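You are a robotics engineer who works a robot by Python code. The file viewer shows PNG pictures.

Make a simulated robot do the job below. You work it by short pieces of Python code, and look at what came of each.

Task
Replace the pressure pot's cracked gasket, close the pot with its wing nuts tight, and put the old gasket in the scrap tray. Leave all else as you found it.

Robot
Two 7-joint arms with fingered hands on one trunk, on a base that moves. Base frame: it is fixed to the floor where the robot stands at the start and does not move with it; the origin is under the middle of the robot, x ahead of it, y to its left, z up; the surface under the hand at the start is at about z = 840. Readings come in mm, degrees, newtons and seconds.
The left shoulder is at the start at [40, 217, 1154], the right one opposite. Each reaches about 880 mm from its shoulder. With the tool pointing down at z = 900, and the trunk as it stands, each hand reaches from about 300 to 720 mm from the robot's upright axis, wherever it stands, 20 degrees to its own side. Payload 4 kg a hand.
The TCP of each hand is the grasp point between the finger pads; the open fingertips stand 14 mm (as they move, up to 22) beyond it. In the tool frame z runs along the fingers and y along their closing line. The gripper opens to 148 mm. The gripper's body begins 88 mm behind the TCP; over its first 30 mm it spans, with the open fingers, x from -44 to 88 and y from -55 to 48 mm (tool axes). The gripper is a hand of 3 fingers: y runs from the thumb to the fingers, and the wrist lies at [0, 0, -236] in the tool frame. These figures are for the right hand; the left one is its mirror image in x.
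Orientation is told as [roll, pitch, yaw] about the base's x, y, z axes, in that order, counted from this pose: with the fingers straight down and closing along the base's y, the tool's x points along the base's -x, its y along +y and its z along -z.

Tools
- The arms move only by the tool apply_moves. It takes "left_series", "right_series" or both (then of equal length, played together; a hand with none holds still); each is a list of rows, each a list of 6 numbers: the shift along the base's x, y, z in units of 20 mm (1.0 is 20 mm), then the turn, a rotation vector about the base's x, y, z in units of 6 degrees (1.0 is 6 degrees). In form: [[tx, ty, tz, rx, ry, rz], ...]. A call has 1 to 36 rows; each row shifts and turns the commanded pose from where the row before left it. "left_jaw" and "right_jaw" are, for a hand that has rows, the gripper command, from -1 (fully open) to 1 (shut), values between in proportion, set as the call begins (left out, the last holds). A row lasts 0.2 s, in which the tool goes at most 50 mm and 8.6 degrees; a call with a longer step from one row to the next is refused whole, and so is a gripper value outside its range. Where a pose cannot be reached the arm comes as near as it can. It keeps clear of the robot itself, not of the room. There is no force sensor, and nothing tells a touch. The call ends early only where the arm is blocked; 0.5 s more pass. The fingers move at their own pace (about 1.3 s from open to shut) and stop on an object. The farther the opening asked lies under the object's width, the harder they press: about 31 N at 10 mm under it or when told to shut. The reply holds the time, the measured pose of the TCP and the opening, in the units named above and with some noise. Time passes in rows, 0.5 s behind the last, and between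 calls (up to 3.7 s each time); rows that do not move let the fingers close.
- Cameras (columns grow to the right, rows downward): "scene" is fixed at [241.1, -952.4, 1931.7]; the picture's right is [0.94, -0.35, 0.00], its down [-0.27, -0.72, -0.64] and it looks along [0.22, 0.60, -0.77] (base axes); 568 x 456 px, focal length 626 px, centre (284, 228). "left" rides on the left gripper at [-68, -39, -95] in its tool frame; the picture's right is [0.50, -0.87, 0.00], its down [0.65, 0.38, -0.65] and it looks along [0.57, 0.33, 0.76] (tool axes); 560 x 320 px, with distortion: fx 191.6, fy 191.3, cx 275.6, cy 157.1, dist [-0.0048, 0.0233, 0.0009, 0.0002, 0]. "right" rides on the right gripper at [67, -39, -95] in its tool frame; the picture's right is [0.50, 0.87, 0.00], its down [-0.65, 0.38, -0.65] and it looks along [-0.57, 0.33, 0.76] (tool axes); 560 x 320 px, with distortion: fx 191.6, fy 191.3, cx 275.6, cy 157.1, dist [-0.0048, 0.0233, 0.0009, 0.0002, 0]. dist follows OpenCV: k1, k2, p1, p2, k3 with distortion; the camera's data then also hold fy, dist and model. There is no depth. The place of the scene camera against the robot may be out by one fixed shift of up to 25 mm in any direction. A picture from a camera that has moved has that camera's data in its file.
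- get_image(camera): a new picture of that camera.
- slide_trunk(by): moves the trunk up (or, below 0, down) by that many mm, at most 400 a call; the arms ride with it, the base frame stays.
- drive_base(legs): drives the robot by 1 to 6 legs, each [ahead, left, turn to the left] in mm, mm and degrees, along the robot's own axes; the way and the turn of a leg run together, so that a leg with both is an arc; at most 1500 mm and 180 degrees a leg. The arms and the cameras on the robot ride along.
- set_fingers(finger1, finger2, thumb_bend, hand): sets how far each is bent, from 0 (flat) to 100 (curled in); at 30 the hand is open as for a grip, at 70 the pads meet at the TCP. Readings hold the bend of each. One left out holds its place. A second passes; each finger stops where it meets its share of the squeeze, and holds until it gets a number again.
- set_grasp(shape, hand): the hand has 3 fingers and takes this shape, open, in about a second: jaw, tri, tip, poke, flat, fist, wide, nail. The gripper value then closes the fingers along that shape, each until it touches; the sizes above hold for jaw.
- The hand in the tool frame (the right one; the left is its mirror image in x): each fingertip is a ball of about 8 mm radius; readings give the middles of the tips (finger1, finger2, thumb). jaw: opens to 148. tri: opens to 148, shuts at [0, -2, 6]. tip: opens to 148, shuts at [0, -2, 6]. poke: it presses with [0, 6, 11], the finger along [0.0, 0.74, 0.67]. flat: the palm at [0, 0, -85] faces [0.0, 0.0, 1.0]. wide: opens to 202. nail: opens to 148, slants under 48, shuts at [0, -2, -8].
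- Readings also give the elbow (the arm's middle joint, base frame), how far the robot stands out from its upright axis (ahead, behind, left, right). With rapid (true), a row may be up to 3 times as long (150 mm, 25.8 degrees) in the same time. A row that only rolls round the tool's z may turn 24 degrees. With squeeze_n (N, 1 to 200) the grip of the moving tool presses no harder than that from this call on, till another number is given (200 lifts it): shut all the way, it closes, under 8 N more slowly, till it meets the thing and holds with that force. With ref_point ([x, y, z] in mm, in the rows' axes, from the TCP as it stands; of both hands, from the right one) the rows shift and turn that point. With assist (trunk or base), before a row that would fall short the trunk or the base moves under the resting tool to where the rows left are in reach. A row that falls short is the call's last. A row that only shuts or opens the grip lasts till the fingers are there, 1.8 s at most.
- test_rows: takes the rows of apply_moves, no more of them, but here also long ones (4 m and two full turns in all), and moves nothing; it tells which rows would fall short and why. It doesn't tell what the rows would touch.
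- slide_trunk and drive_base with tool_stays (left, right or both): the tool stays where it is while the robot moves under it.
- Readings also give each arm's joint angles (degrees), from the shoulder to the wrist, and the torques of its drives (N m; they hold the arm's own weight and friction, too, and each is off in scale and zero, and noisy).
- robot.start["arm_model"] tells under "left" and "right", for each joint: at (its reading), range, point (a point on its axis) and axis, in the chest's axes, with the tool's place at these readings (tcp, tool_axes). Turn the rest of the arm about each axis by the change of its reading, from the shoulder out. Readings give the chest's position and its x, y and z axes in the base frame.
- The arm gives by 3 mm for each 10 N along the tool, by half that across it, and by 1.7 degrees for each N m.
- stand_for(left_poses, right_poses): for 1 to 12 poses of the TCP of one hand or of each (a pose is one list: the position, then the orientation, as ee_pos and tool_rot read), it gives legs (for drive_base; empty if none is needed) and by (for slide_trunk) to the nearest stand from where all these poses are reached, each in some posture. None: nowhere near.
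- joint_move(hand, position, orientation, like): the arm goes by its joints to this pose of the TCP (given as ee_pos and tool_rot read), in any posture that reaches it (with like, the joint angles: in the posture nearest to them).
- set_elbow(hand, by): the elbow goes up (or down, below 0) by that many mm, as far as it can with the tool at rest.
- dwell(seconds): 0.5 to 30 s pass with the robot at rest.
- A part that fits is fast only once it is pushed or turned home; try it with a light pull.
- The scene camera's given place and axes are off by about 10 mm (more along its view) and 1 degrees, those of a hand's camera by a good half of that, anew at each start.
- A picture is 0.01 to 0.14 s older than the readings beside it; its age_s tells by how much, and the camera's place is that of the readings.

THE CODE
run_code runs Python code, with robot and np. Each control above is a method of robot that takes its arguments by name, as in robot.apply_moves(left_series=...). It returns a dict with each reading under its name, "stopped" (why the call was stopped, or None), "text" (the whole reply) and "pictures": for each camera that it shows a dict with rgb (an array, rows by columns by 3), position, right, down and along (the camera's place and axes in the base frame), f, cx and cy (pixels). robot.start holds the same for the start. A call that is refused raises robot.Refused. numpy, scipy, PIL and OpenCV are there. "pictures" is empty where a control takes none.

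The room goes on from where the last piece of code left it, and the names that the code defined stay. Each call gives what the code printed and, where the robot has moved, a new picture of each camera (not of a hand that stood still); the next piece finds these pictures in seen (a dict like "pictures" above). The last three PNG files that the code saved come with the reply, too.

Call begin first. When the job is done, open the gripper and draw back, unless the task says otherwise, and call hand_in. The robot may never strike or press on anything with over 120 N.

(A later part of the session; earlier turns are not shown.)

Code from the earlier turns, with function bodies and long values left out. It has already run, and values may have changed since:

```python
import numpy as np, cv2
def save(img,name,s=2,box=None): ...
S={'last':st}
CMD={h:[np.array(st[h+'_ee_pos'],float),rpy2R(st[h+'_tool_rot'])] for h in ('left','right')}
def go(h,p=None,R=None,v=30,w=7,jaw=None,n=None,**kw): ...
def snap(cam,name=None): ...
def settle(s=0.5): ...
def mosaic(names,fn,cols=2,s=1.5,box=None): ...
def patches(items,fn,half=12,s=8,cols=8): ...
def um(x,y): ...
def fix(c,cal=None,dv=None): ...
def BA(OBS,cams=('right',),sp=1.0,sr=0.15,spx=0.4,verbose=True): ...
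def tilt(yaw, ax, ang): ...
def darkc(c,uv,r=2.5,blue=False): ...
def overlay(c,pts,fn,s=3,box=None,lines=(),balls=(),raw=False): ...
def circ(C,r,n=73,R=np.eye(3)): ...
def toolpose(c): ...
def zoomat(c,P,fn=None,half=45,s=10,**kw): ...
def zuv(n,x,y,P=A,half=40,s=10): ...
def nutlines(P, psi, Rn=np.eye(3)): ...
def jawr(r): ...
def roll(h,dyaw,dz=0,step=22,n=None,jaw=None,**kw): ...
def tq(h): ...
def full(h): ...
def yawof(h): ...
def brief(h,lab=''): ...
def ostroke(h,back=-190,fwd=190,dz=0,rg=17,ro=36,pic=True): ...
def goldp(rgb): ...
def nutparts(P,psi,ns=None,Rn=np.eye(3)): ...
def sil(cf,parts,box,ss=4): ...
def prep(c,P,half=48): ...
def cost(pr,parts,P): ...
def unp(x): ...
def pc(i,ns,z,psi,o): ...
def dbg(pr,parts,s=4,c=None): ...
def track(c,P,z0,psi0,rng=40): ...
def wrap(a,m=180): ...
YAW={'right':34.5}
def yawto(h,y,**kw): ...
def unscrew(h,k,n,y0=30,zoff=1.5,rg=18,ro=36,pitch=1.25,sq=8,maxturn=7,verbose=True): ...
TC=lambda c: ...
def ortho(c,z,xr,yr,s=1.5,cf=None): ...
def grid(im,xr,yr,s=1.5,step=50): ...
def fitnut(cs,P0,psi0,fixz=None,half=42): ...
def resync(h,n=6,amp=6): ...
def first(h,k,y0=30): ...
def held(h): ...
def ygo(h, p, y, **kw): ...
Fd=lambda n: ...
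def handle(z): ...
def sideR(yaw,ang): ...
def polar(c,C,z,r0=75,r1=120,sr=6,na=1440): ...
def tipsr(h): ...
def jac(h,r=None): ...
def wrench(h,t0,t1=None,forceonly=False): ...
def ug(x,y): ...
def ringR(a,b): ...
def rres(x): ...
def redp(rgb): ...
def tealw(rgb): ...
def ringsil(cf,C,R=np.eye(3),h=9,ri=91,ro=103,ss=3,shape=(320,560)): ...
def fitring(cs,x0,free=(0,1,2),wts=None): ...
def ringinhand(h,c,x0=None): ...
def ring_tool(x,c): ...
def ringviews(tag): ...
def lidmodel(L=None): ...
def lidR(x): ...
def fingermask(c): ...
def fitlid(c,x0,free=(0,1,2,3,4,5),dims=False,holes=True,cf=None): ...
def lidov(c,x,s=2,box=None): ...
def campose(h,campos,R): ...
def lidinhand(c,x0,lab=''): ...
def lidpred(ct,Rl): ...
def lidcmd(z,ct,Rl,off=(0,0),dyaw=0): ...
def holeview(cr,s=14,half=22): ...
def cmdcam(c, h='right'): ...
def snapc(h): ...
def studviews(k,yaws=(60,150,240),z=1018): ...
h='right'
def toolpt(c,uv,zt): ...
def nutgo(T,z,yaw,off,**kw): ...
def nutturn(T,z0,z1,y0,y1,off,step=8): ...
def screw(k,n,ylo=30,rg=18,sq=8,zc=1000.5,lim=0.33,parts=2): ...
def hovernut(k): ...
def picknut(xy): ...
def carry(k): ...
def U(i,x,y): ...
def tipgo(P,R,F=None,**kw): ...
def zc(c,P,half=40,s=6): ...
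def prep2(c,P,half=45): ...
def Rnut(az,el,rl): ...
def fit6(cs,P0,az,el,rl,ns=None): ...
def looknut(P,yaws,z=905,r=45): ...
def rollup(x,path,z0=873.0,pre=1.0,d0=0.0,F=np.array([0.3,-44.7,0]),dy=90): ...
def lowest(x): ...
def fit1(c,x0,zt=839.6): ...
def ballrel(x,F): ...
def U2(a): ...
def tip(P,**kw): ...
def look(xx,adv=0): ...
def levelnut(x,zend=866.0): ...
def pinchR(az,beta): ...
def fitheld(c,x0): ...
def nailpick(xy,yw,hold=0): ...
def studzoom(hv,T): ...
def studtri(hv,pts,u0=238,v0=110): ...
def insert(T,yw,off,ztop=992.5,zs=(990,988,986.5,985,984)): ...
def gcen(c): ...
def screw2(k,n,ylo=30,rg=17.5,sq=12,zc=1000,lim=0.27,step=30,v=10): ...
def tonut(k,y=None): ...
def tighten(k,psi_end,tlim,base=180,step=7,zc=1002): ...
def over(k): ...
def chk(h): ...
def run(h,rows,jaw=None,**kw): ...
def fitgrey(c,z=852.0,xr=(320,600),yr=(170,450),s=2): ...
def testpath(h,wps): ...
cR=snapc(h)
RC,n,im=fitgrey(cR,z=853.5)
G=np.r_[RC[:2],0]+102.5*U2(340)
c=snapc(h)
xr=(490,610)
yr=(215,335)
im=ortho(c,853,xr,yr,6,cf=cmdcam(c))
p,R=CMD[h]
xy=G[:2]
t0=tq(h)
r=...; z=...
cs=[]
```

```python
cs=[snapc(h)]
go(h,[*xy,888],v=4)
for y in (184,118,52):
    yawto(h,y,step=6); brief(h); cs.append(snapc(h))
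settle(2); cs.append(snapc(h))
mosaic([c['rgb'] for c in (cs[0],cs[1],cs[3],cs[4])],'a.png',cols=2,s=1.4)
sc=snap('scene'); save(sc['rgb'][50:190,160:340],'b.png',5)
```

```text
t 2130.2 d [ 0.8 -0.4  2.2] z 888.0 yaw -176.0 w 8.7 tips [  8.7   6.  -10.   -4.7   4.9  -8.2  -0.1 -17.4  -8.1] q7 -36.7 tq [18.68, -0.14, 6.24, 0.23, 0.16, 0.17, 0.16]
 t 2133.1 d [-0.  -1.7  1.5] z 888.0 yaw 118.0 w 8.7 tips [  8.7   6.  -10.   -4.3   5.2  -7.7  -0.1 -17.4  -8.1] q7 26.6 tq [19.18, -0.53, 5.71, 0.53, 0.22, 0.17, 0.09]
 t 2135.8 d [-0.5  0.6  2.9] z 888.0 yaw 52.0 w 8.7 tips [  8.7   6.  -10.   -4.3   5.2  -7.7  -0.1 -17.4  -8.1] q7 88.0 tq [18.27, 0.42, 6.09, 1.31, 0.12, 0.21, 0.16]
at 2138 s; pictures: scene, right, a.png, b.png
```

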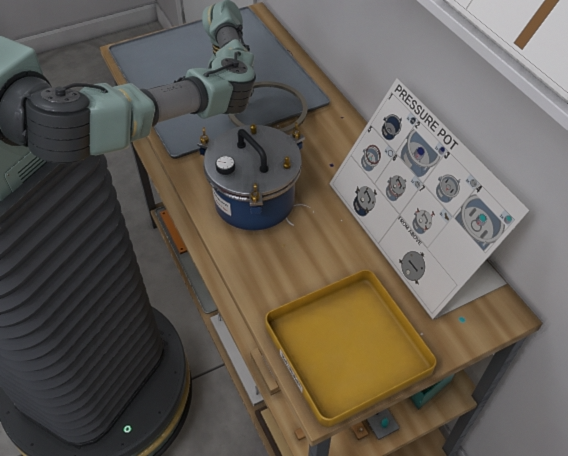

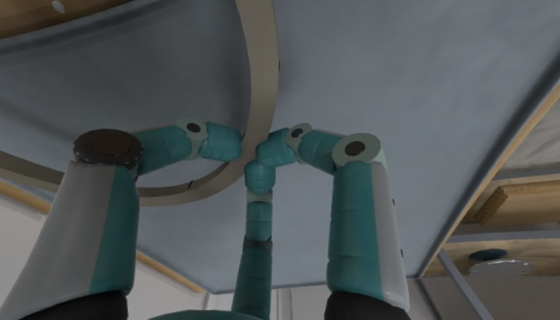

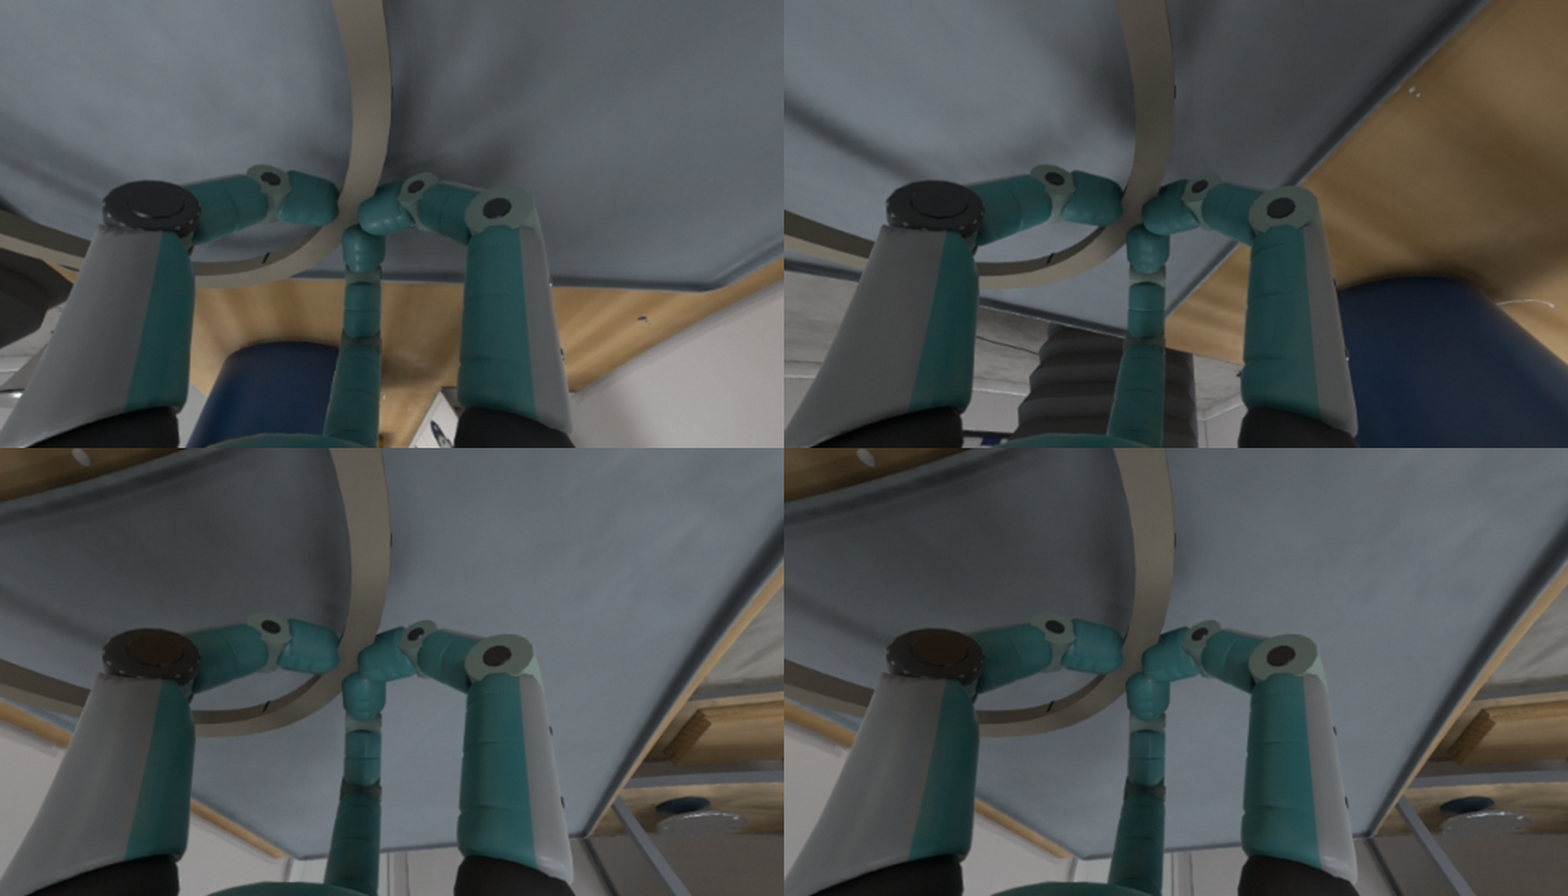

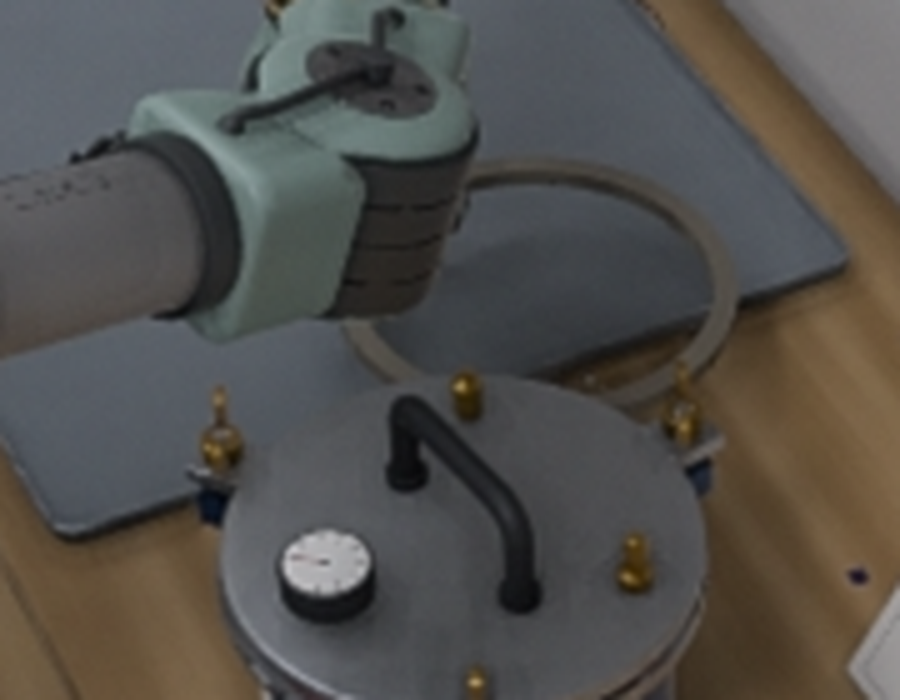

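```python
import inspect
print(brief('right'))
print(CMD['right'], YAW)
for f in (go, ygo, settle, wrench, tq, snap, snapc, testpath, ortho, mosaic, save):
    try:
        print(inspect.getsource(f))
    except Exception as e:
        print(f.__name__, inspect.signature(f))
s=snap('scene'); c=snapc('right')
print(type(s), type(c))
```

```text
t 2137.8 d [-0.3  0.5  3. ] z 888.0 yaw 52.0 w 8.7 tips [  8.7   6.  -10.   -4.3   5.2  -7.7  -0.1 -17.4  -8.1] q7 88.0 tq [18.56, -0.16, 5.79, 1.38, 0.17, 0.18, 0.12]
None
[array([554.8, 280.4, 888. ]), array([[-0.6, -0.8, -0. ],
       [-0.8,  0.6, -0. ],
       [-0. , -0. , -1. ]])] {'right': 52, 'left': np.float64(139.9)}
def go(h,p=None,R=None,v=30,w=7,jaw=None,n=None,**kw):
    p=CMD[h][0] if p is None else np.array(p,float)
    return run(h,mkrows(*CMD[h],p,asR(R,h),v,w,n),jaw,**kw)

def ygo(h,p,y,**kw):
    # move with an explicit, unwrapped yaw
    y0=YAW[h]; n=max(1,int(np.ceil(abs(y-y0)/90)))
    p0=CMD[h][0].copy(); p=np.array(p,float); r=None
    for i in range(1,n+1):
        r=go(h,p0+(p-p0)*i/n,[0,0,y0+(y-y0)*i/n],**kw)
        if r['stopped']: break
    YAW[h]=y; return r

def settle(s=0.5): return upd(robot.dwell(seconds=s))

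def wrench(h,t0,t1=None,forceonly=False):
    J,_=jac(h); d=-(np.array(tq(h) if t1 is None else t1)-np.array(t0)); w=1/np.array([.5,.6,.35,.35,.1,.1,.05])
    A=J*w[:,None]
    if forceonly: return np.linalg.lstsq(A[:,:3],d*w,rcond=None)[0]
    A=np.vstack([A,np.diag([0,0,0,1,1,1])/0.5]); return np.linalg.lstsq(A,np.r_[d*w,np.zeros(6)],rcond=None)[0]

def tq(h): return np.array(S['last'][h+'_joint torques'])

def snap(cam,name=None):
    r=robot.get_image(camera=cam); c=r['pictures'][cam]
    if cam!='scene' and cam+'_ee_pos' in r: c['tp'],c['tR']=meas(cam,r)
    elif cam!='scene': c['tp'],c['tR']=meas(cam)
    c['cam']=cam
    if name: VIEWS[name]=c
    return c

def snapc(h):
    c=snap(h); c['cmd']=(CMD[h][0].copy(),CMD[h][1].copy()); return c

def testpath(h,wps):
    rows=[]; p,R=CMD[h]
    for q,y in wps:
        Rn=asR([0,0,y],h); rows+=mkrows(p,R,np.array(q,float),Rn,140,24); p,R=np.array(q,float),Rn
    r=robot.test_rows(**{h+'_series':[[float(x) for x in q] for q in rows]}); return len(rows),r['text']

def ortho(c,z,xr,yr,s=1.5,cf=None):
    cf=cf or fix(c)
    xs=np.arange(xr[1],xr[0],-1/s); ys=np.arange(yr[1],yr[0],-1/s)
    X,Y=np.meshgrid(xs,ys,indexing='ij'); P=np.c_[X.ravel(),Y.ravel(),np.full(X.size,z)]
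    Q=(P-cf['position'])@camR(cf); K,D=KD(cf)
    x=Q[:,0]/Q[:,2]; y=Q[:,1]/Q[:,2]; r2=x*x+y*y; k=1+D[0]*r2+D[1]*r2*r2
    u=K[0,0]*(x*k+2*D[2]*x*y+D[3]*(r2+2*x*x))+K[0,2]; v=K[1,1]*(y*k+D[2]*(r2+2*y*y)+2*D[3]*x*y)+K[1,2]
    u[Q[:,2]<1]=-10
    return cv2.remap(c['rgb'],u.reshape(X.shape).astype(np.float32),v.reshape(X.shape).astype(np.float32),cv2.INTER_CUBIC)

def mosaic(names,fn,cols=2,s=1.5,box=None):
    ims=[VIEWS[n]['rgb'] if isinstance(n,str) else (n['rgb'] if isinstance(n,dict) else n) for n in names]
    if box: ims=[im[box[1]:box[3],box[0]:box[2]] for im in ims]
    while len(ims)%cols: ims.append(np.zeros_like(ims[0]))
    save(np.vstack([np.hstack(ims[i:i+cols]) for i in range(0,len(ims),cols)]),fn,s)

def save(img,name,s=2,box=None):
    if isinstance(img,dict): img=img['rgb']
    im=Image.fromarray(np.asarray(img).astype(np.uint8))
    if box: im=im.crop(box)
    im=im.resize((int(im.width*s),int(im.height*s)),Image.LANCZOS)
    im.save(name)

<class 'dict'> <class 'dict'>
at 2138 s; pictures: none, as the robot has not moved
```

```python
h='right'
p=CMD[h][0].copy()
go(h,[p[0],p[1],980],v=12); brief(h)
go(h,[p[0],p[1],1085],v=15); settle(0.6); brief(h)
s=snap('scene'); c=snapc(h)
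save(s,'a.png',2); save(c,'b.png',2)
print(testpath(h,[((560,100,1085),52),((550,-100,1085),52),((520,-300,1085),52),((495,-404,1085),52),((495,-404,847),52)]))
```

```text
t 2139.8 d [ 0.2 -0.1  1.5] z 980.0 yaw 52.0 w 8.9 tips [  8.7   6.  -10.   -4.3   5.2  -7.7  -0.1 -17.4  -8.1] q7 86.8 tq [19.24, -0.75, 6.07, 0.73, 0.25, 0.27, 0.07]
 t 2142.4 d [-1.1 -0.4  1. ] z 1085.0 yaw 52.0 w 8.9 tips [  8.7   6.  -10.   -4.3   5.2  -7.7  -0.1 -17.4  -8.1] q7 83.0 tq [18.87, -0.64, 6.53, 0.19, 0.17, 0.16, 0.13]
(9, 'every row is in reach\nright fingertips at the last pose, as now bent (base frame): [[485.0, -409.0, 858.0], [493.0, -398.0, 856.0], [508.0, -415.0, 856.0]]')
at 2142 s; pictures: scene, right, a.png, b.png
```

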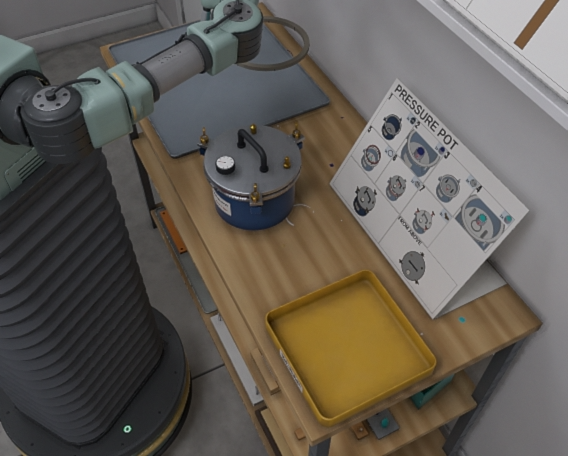

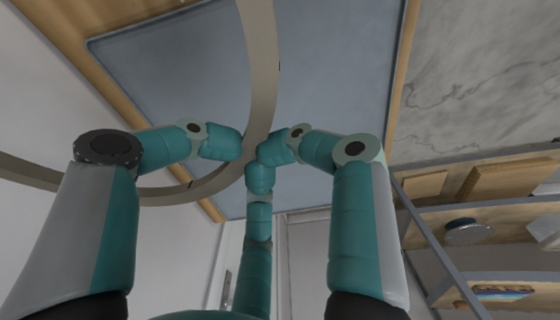

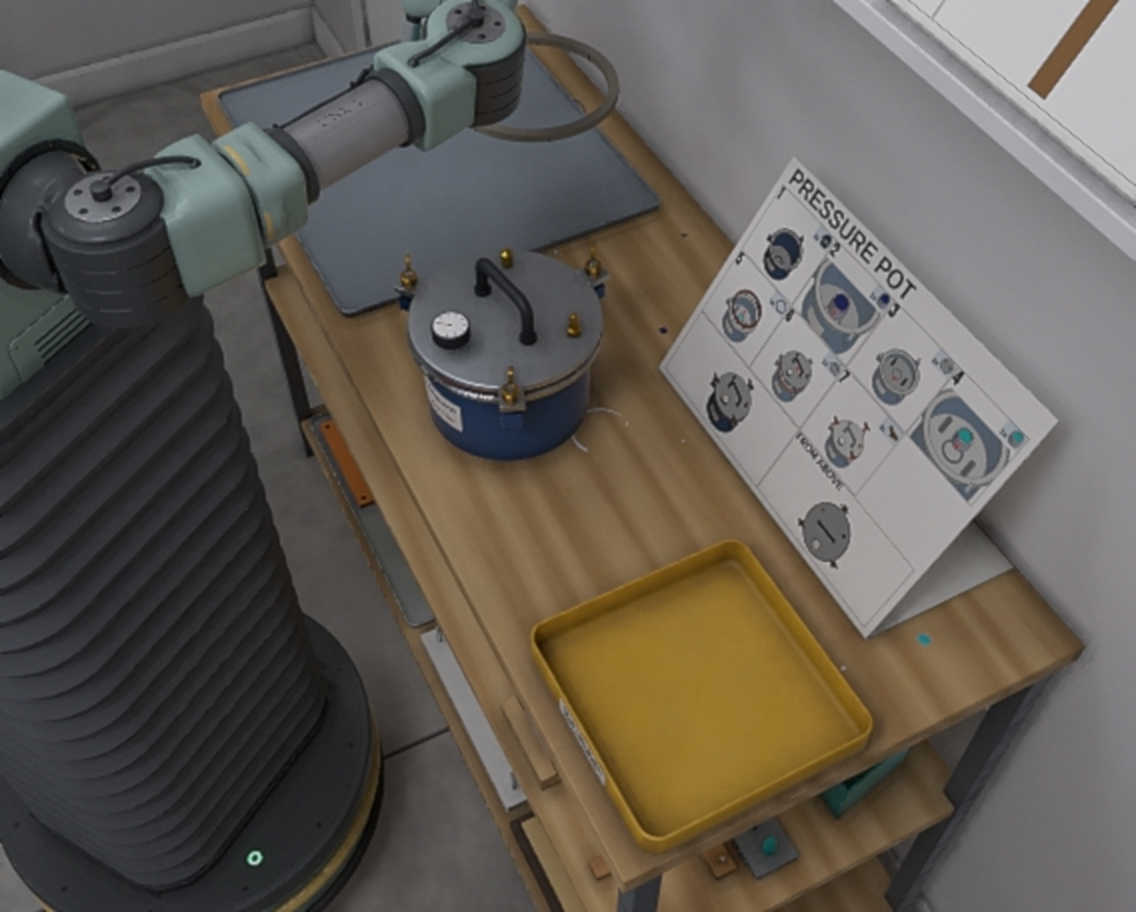

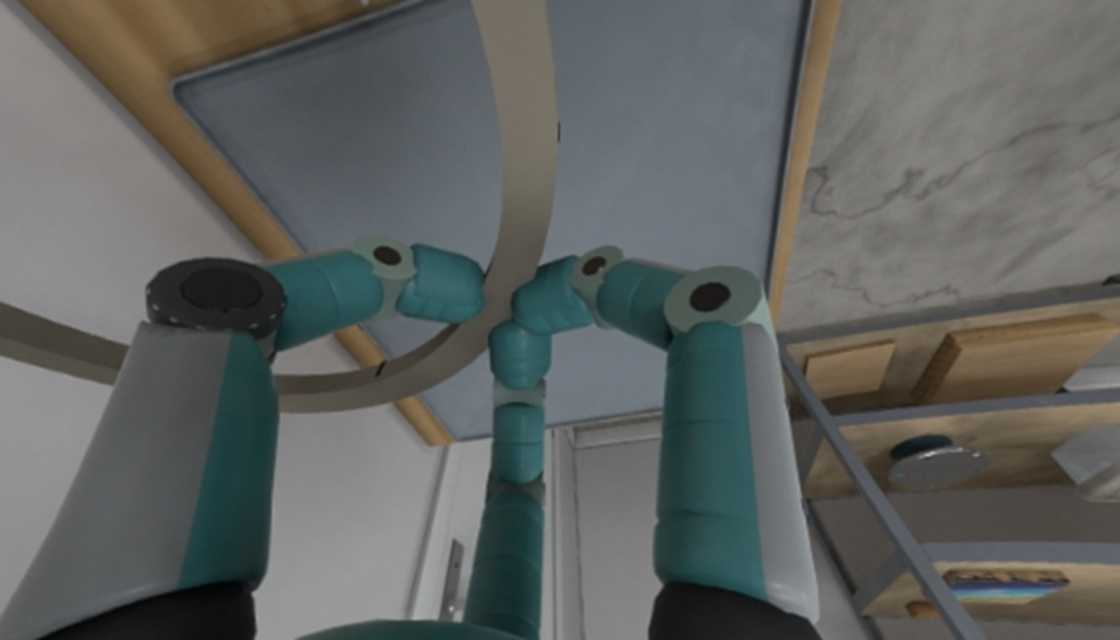

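```python
for q in [(550,100,1085),(540,-100,1085),(520,-300,1085),(495,-404,1085)]:
    go(h,q,v=18); brief(h)
go(h,(495,-404,960),v=14); settle(0.6); brief(h)
s=snap('scene'); c=snapc(h)
save(s,'a.png',2); save(c,'b.png',2)
```

```text
t 2145.2 d [-1.1 -0.6  2.1] z 1085.0 yaw 52.0 w 8.9 tips [  8.7   6.  -10.   -4.3   5.2  -7.7  -0.1 -17.4  -8.1] q7 86.6 tq [14.92, 0.08, 6.92, -0.3, 0.2, 0.28, 0.09]
 t 2148.9 d [ 1.  -3.1  1.3] z 1085.0 yaw 52.0 w 8.9 tips [  8.7   6.  -10.   -4.3   5.2  -7.7  -0.1 -17.4  -8.1] q7 74.6 tq [7.88, 0.89, 6.81, -0.83, 0.11, 0.25, 0.1]
 t 2151.9 d [ 0.6 -1.3  1.3] z 1085.0 yaw 52.0 w 8.9 tips [  8.7   6.  -10.   -4.3   5.2  -7.7  -0.1 -17.4  -8.1] q7 46.0 tq [-0.49, 2.91, 6.82, -1.09, 0.05, 0.07, 0.1]
 t 2153.6 d [ 0.8 -0.4  0.3] z 1085.0 yaw 52.0 w 8.9 tips [  8.7   6.  -10.   -4.3   5.2  -7.7  -0.1 -17.4  -8.1] q7 28.3 tq [-3.86, 3.19, 7.18, -1.16, 0.09, 0.01, 0.09]
 t 2156.5 d [-1.2 -0.7  0.4] z 960.0 yaw 52.0 w 9.2 tips [  8.7   6.  -10.   -4.3   5.2  -7.7  -0.1 -17.4  -8.1] q7 37.6 tq [-3.63, -0.08, 7.07, 0.05, 0.15, 0.13, 0.13]
at 2157 s; pictures: scene, right, a.png, b.png
```

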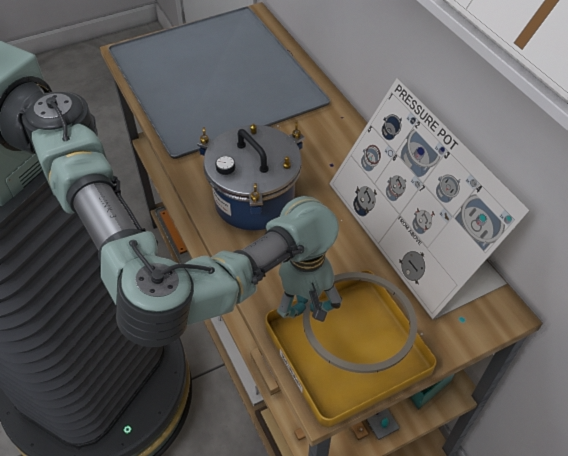

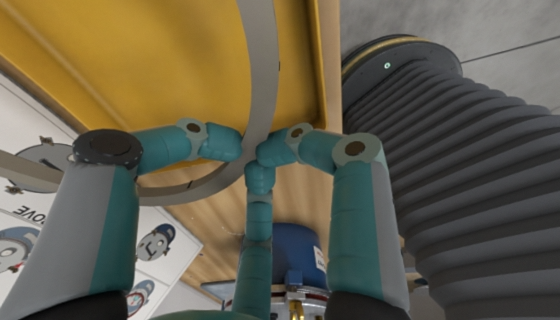

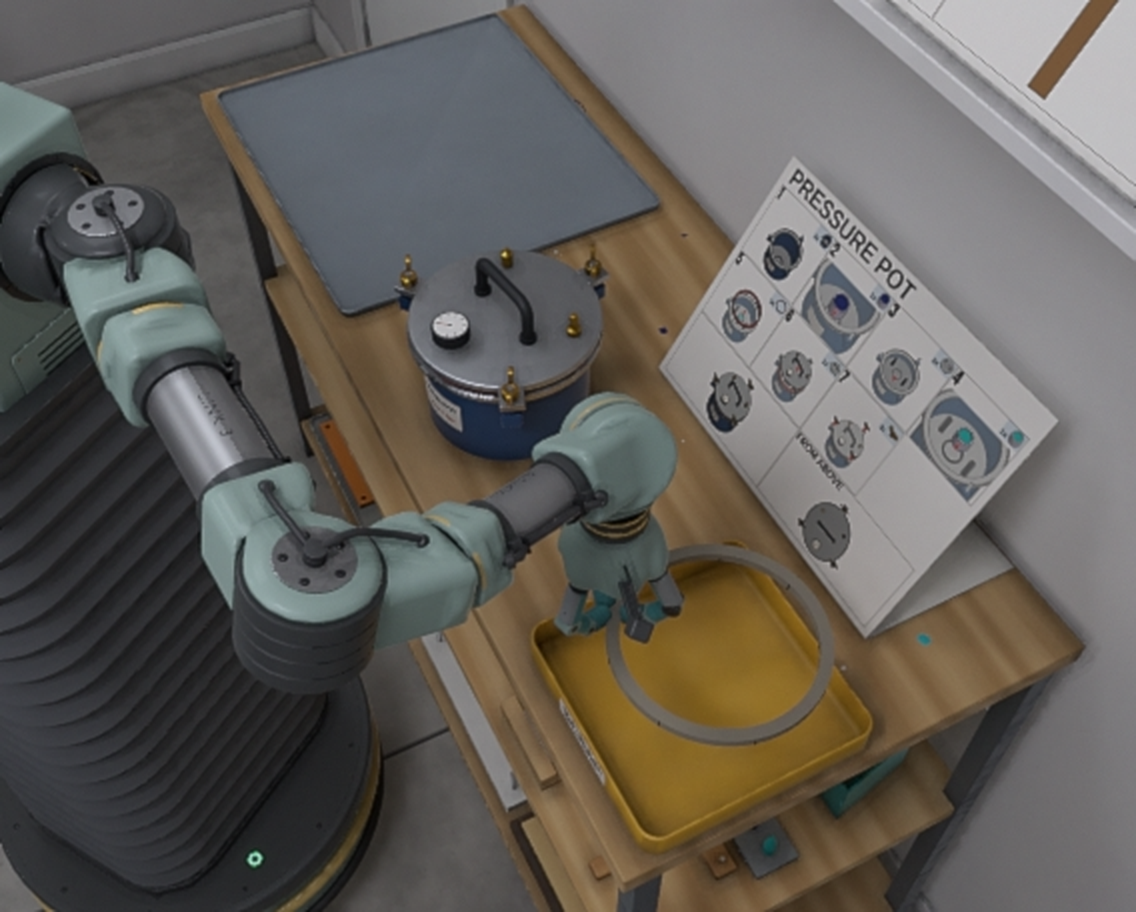

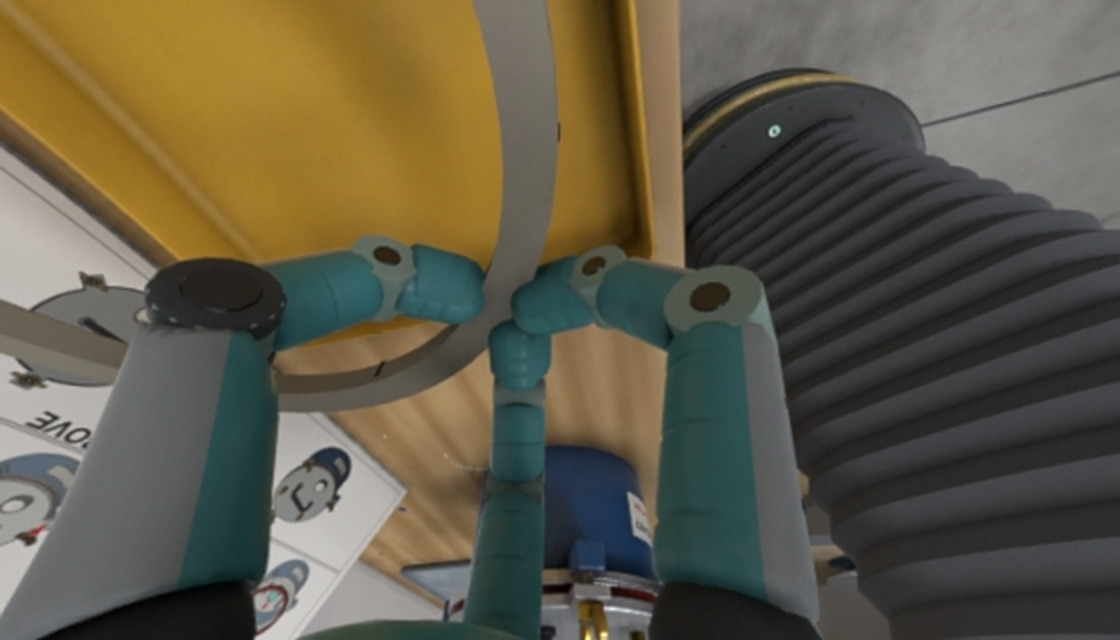

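```python
go(h,(495,-404,886),v=12); settle(0.8); brief(h)
t0=np.mean([ (settle(0.5),tq(h))[1] for _ in range(3)],axis=0)
s=snap('scene'); c=snapc(h)
im=ortho(s,880,(380,760),(-650,-270),2.5)
save(im,'a.png',1)
save(c,'b.png',2)
save(s,'c.png',5,box=(250,240,450,440))
```

```text
t 2159.3 d [ 0.8 -2.5 -0.6] z 886.0 yaw 52.0 w 9.2 tips [  8.7   6.  -10.   -4.3   5.2  -7.7  -0.1 -17.4  -8.1] q7 42.5 tq [-3.14, -3.3, 6.74, 0.46, 0.15, 0.11, 0.12]
at 2161 s; pictures: scene, right, a.png, b.png, c.png
```

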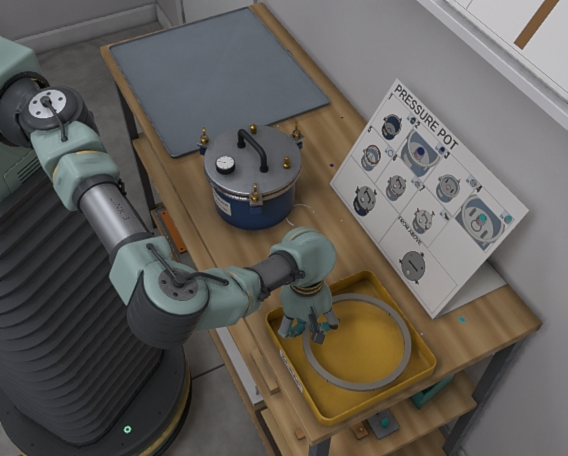

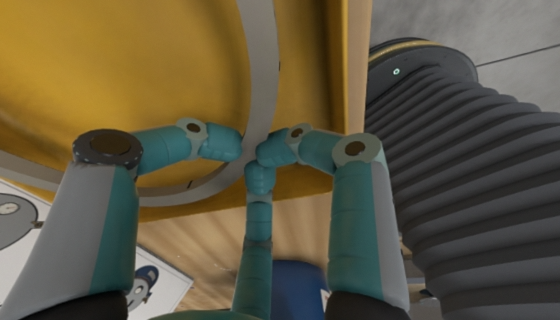

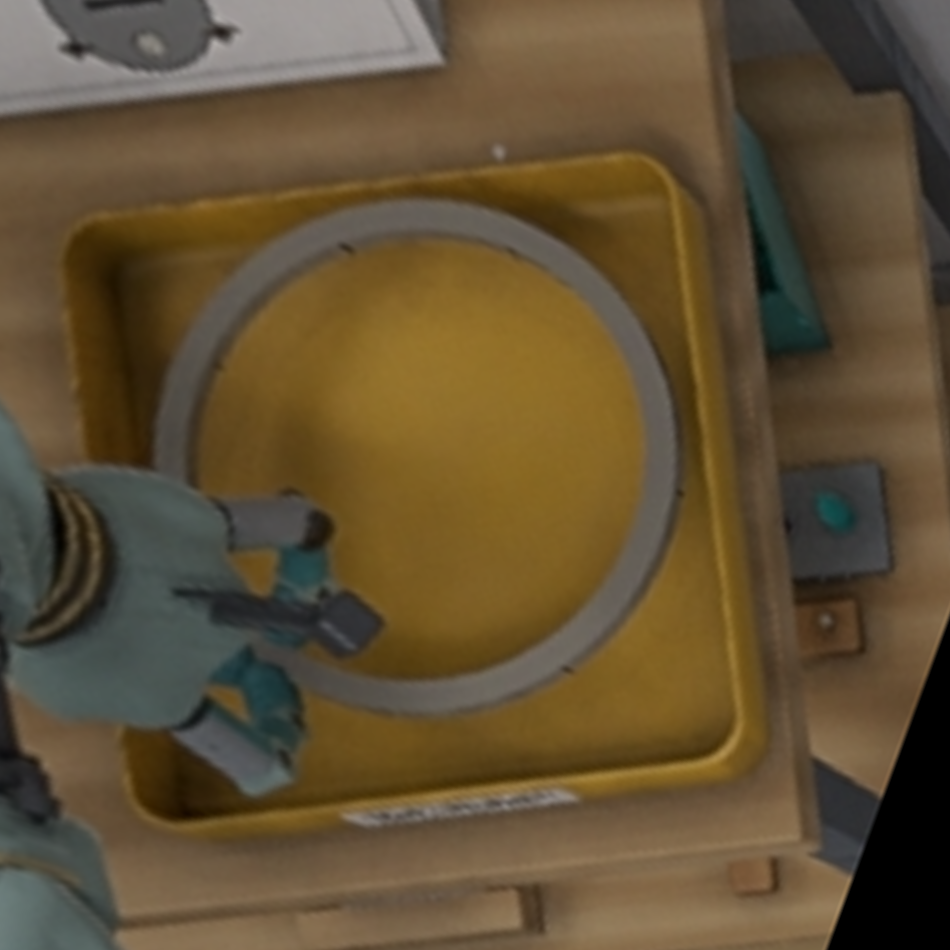

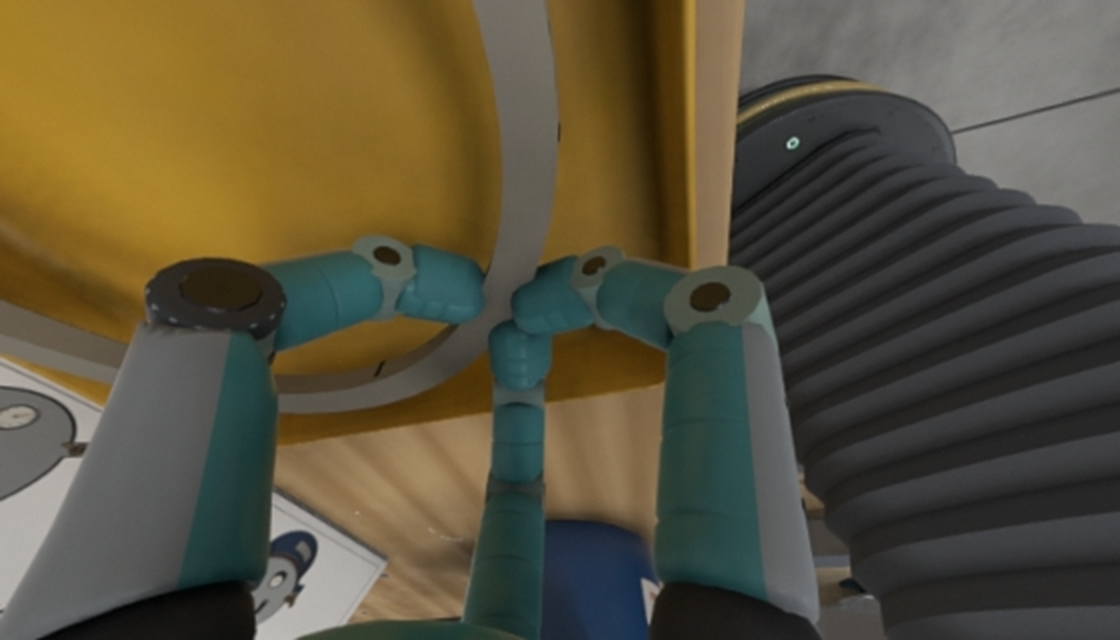

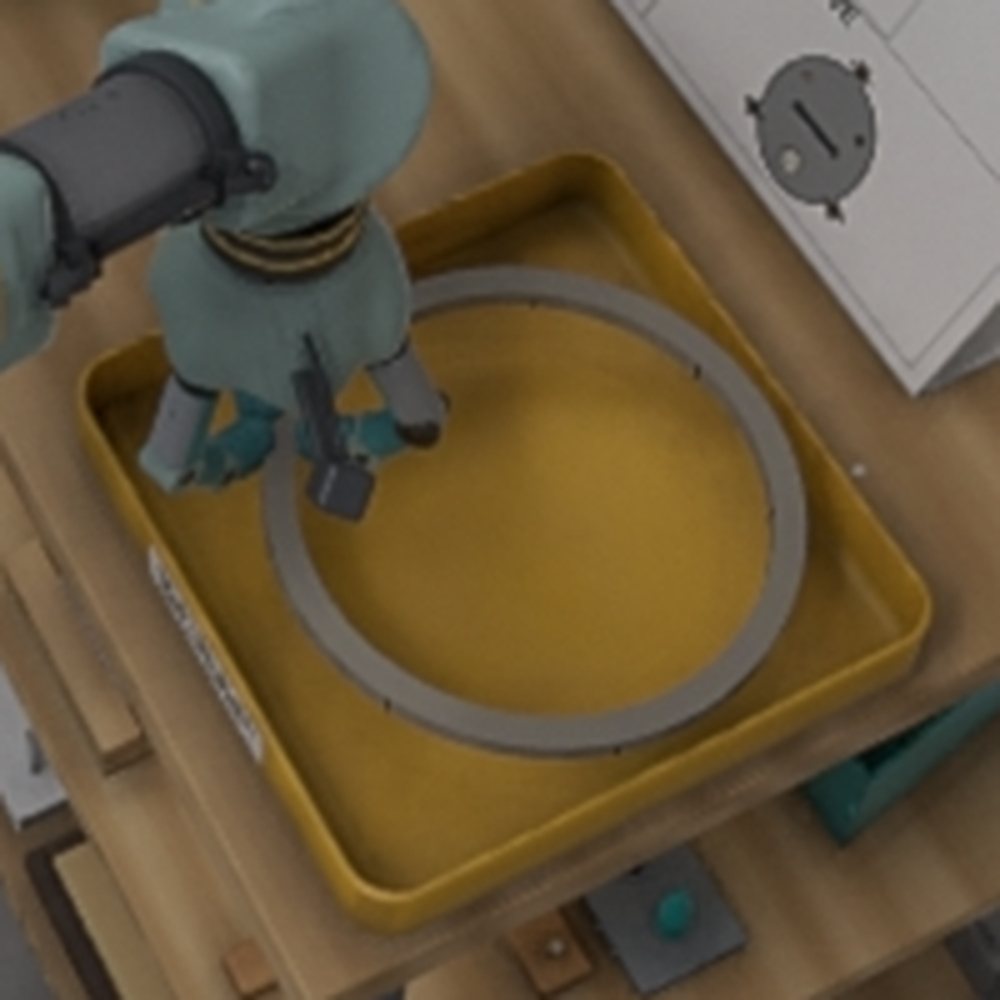

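```python
go(h,(497,-401.5,880),v=5); settle(0.5)
for z in (872,864,857):
    go(h,(497,-401.5,z),v=4); settle(0.5); brief(h); print(np.round(wrench(h,t0,forceonly=True),1))
s2=snap('scene'); c=snapc(h)
im=ortho(s2,860,(380,760),(-650,-270),2.5)
save(im,'a.png',1)
save(c,'b.png',2)
save(s2,'c.png',5,box=(250,240,450,440))
```

```text
t 2163.5 d [-0.6 -3.2  0.8] z 872.0 yaw 52.0 w 9.2 tips [  8.7   6.  -10.   -4.3   5.2  -7.7  -0.1 -17.4  -8.1] q7 43.7 tq [-2.82, -3.65, 6.61, 0.57, 0.13, 0.13, 0.12]
[ 0.  -0.1  0. ]
 t 2164.8 d [ 0.5 -2.2 -0.6] z 864.0 yaw 52.0 w 9.2 tips [  8.7   6.  -10.   -4.3   5.2  -7.7  -0.1 -17.4  -8.1] q7 44.3 tq [-2.46, -3.73, 6.53, 0.51, 0.15, 0.13, 0.12]
[-0.  -0.2  0.3]
 t 2166.3 d [-0.4 -2.6 -0.3] z 857.0 yaw 52.0 w 9.2 tips [  8.7   6.  -10.   -4.3   5.2  -7.7  -0.1 -17.4  -8.1] q7 44.7 tq [-2.61, -4.03, 6.52, 0.4, 0.15, 0.11, 0.12]
[-0.1 -0.2  0.5]
at 2166 s; pictures: scene, right, a.png, b.png, c.png
```

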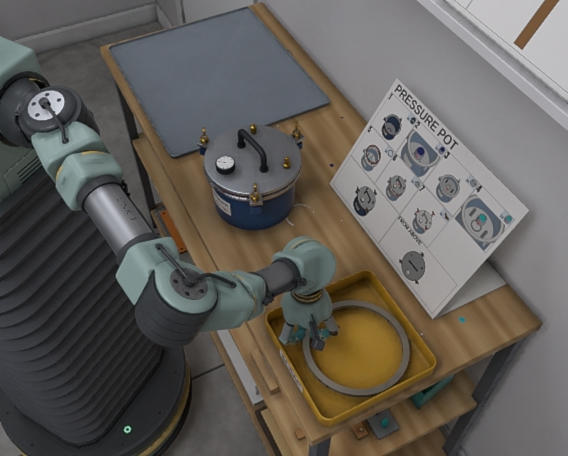

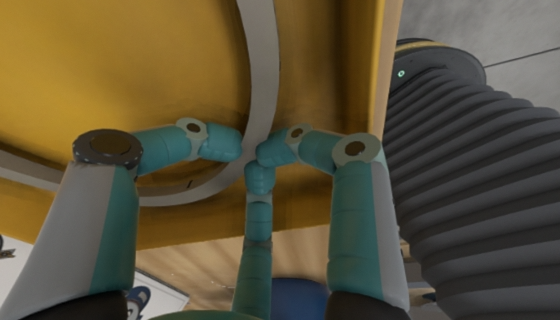

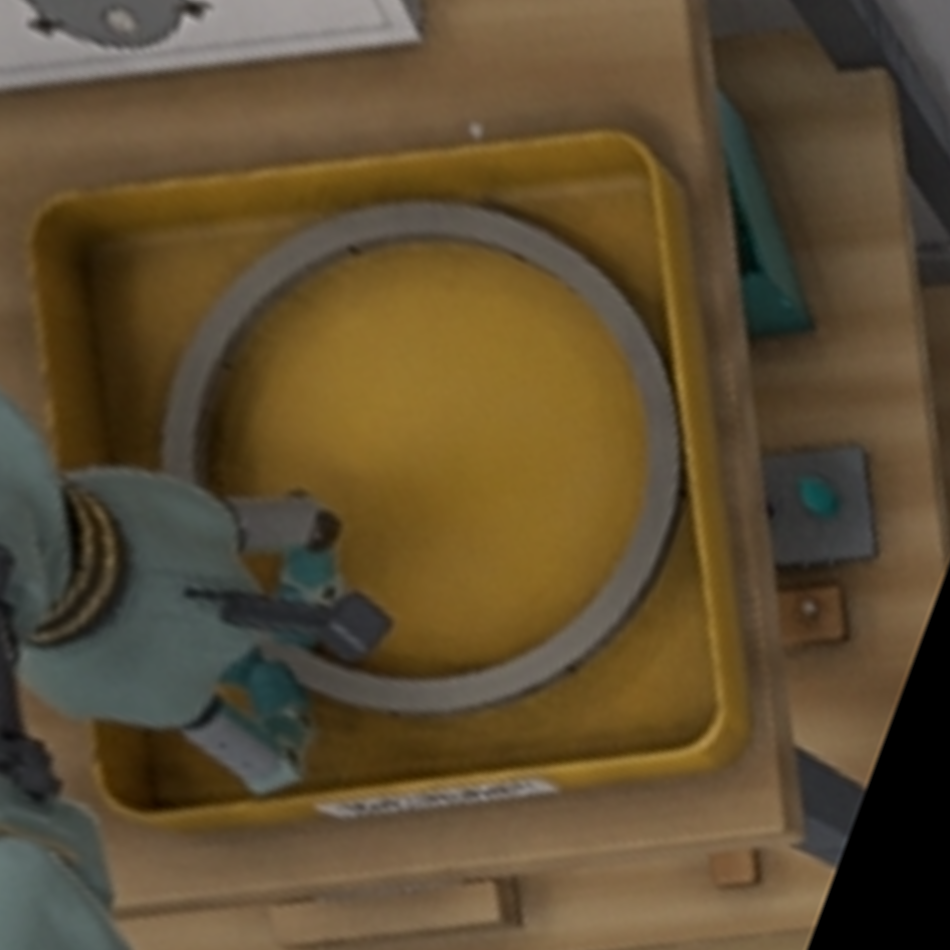

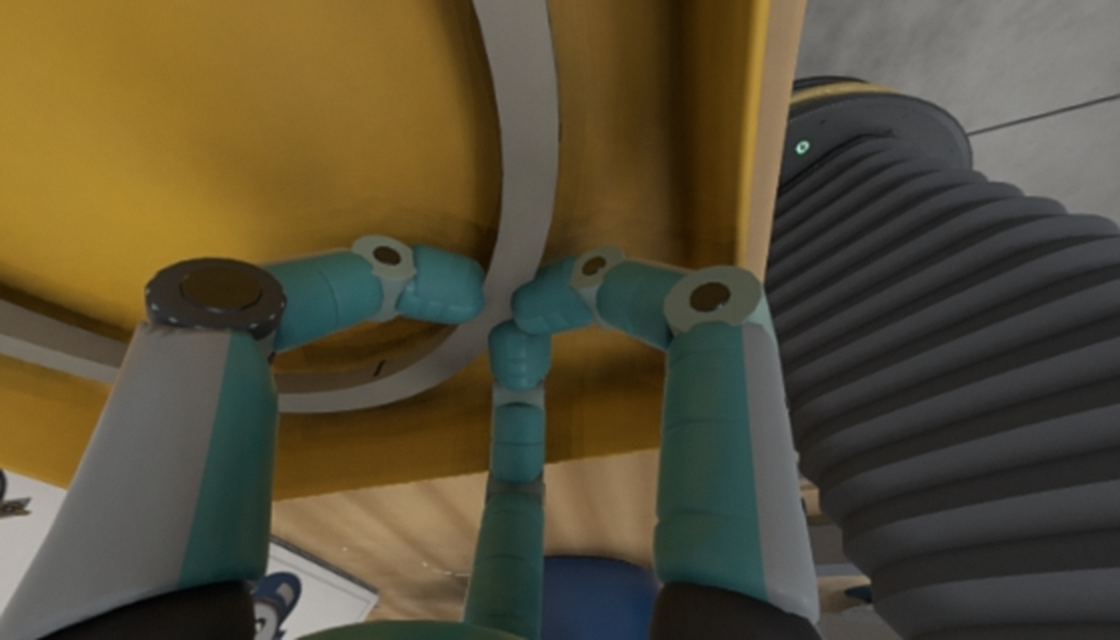

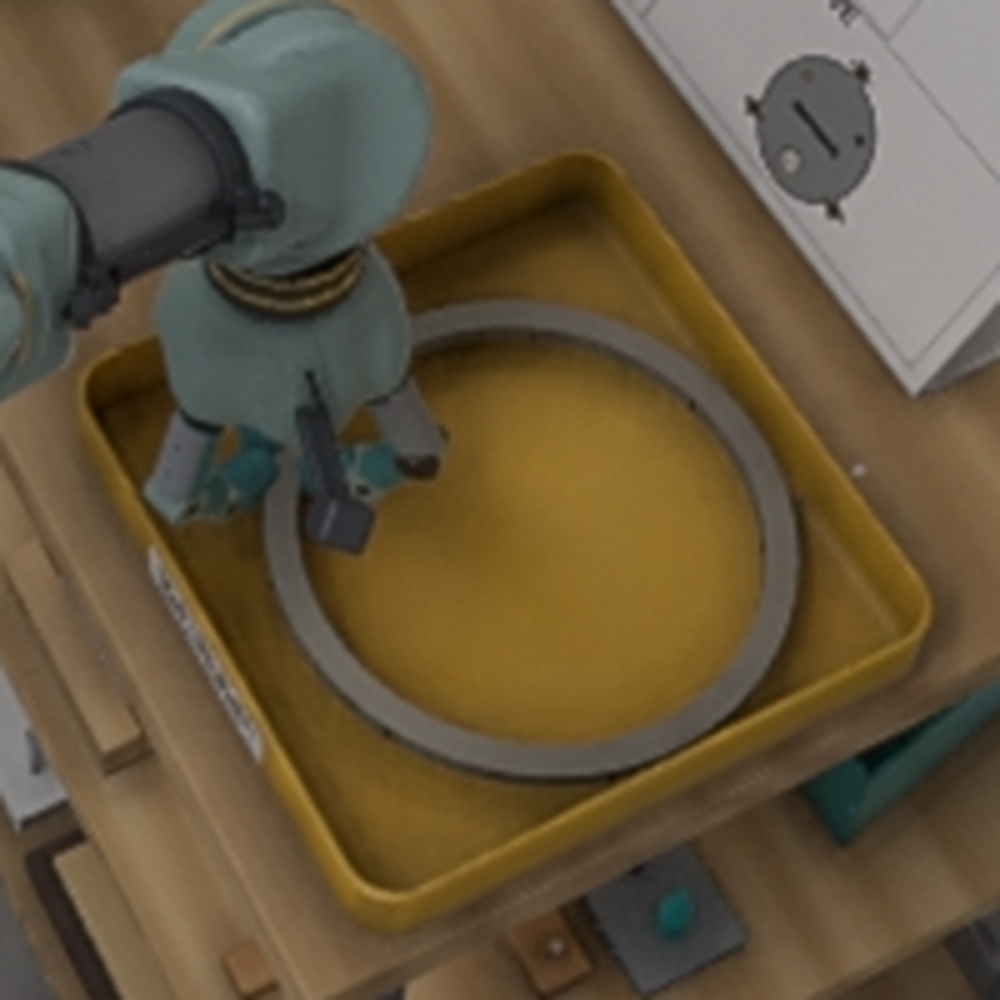

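```python
for z in (852,848,845):
    go(h,(500,-401.5,z),v=2.5); settle(0.5); brief(h); F=wrench(h,t0,forceonly=True); print(np.round(F,1))
    if np.linalg.norm(F)>3: break
c0=snapc(h)
go(h,None,jaw=1-2*24/148,n=6); settle(0.5); brief(h); print(np.round(wrench(h,t0,forceonly=True),1))
s2=snap('scene'); c=snapc(h)
mosaic([c0,c],'b.png',1,2)
save(s2,'c.png',5,box=(250,240,450,440))
```

```text
t 2167.7 d [-0.4 -2.6  1.1] z 852.0 yaw 52.0 w 9.2 tips [  8.7   6.  -10.   -4.3   5.2  -7.7  -0.1 -17.4  -8.1] q7 44.7 tq [-2.33, -5.19, 6.51, 0.51, 0.12, 0.13, 0.13]
[-0.3 -0.4  0.1]
 t 2169.2 d [-0.4 -1.6  0. ] z 848.0 yaw 52.0 w 9.3 tips [  8.7   6.  -10.   -4.3   5.2  -7.7  -0.1 -17.4  -8.1] q7 44.6 tq [-2.24, -4.31, 6.39, 0.4, 0.14, 0.1, 0.13]
[-0.3 -0.4  0.9]
 t 2170.4 d [-0.2 -1.2  2.1] z 845.0 yaw 52.0 w 9.3 tips [  8.7   6.  -10.   -4.3   5.2  -7.7  -0.1 -17.4  -8.1] q7 44.9 tq [-2.02, -4.49, 6.09, 0.23, 0.24, 0.05, 0.08]
[-0.6 -0.8  2.5]
 t 2173.0 d [-0.1 -1.6  1.6] z 845.0 yaw 52.0 w 23.0 tips [ 16.8  10.3  -8.  -18.3  10.1  -8.1   0.  -20.1  -8. ] q7 44.9 tq [-2.3, -5.41, 6.17, 0.76, 0.34, 0.11, 0.14]
[-0.2 -1.4  1.5]
at 2173 s; pictures: scene, right, b.png, c.png
```

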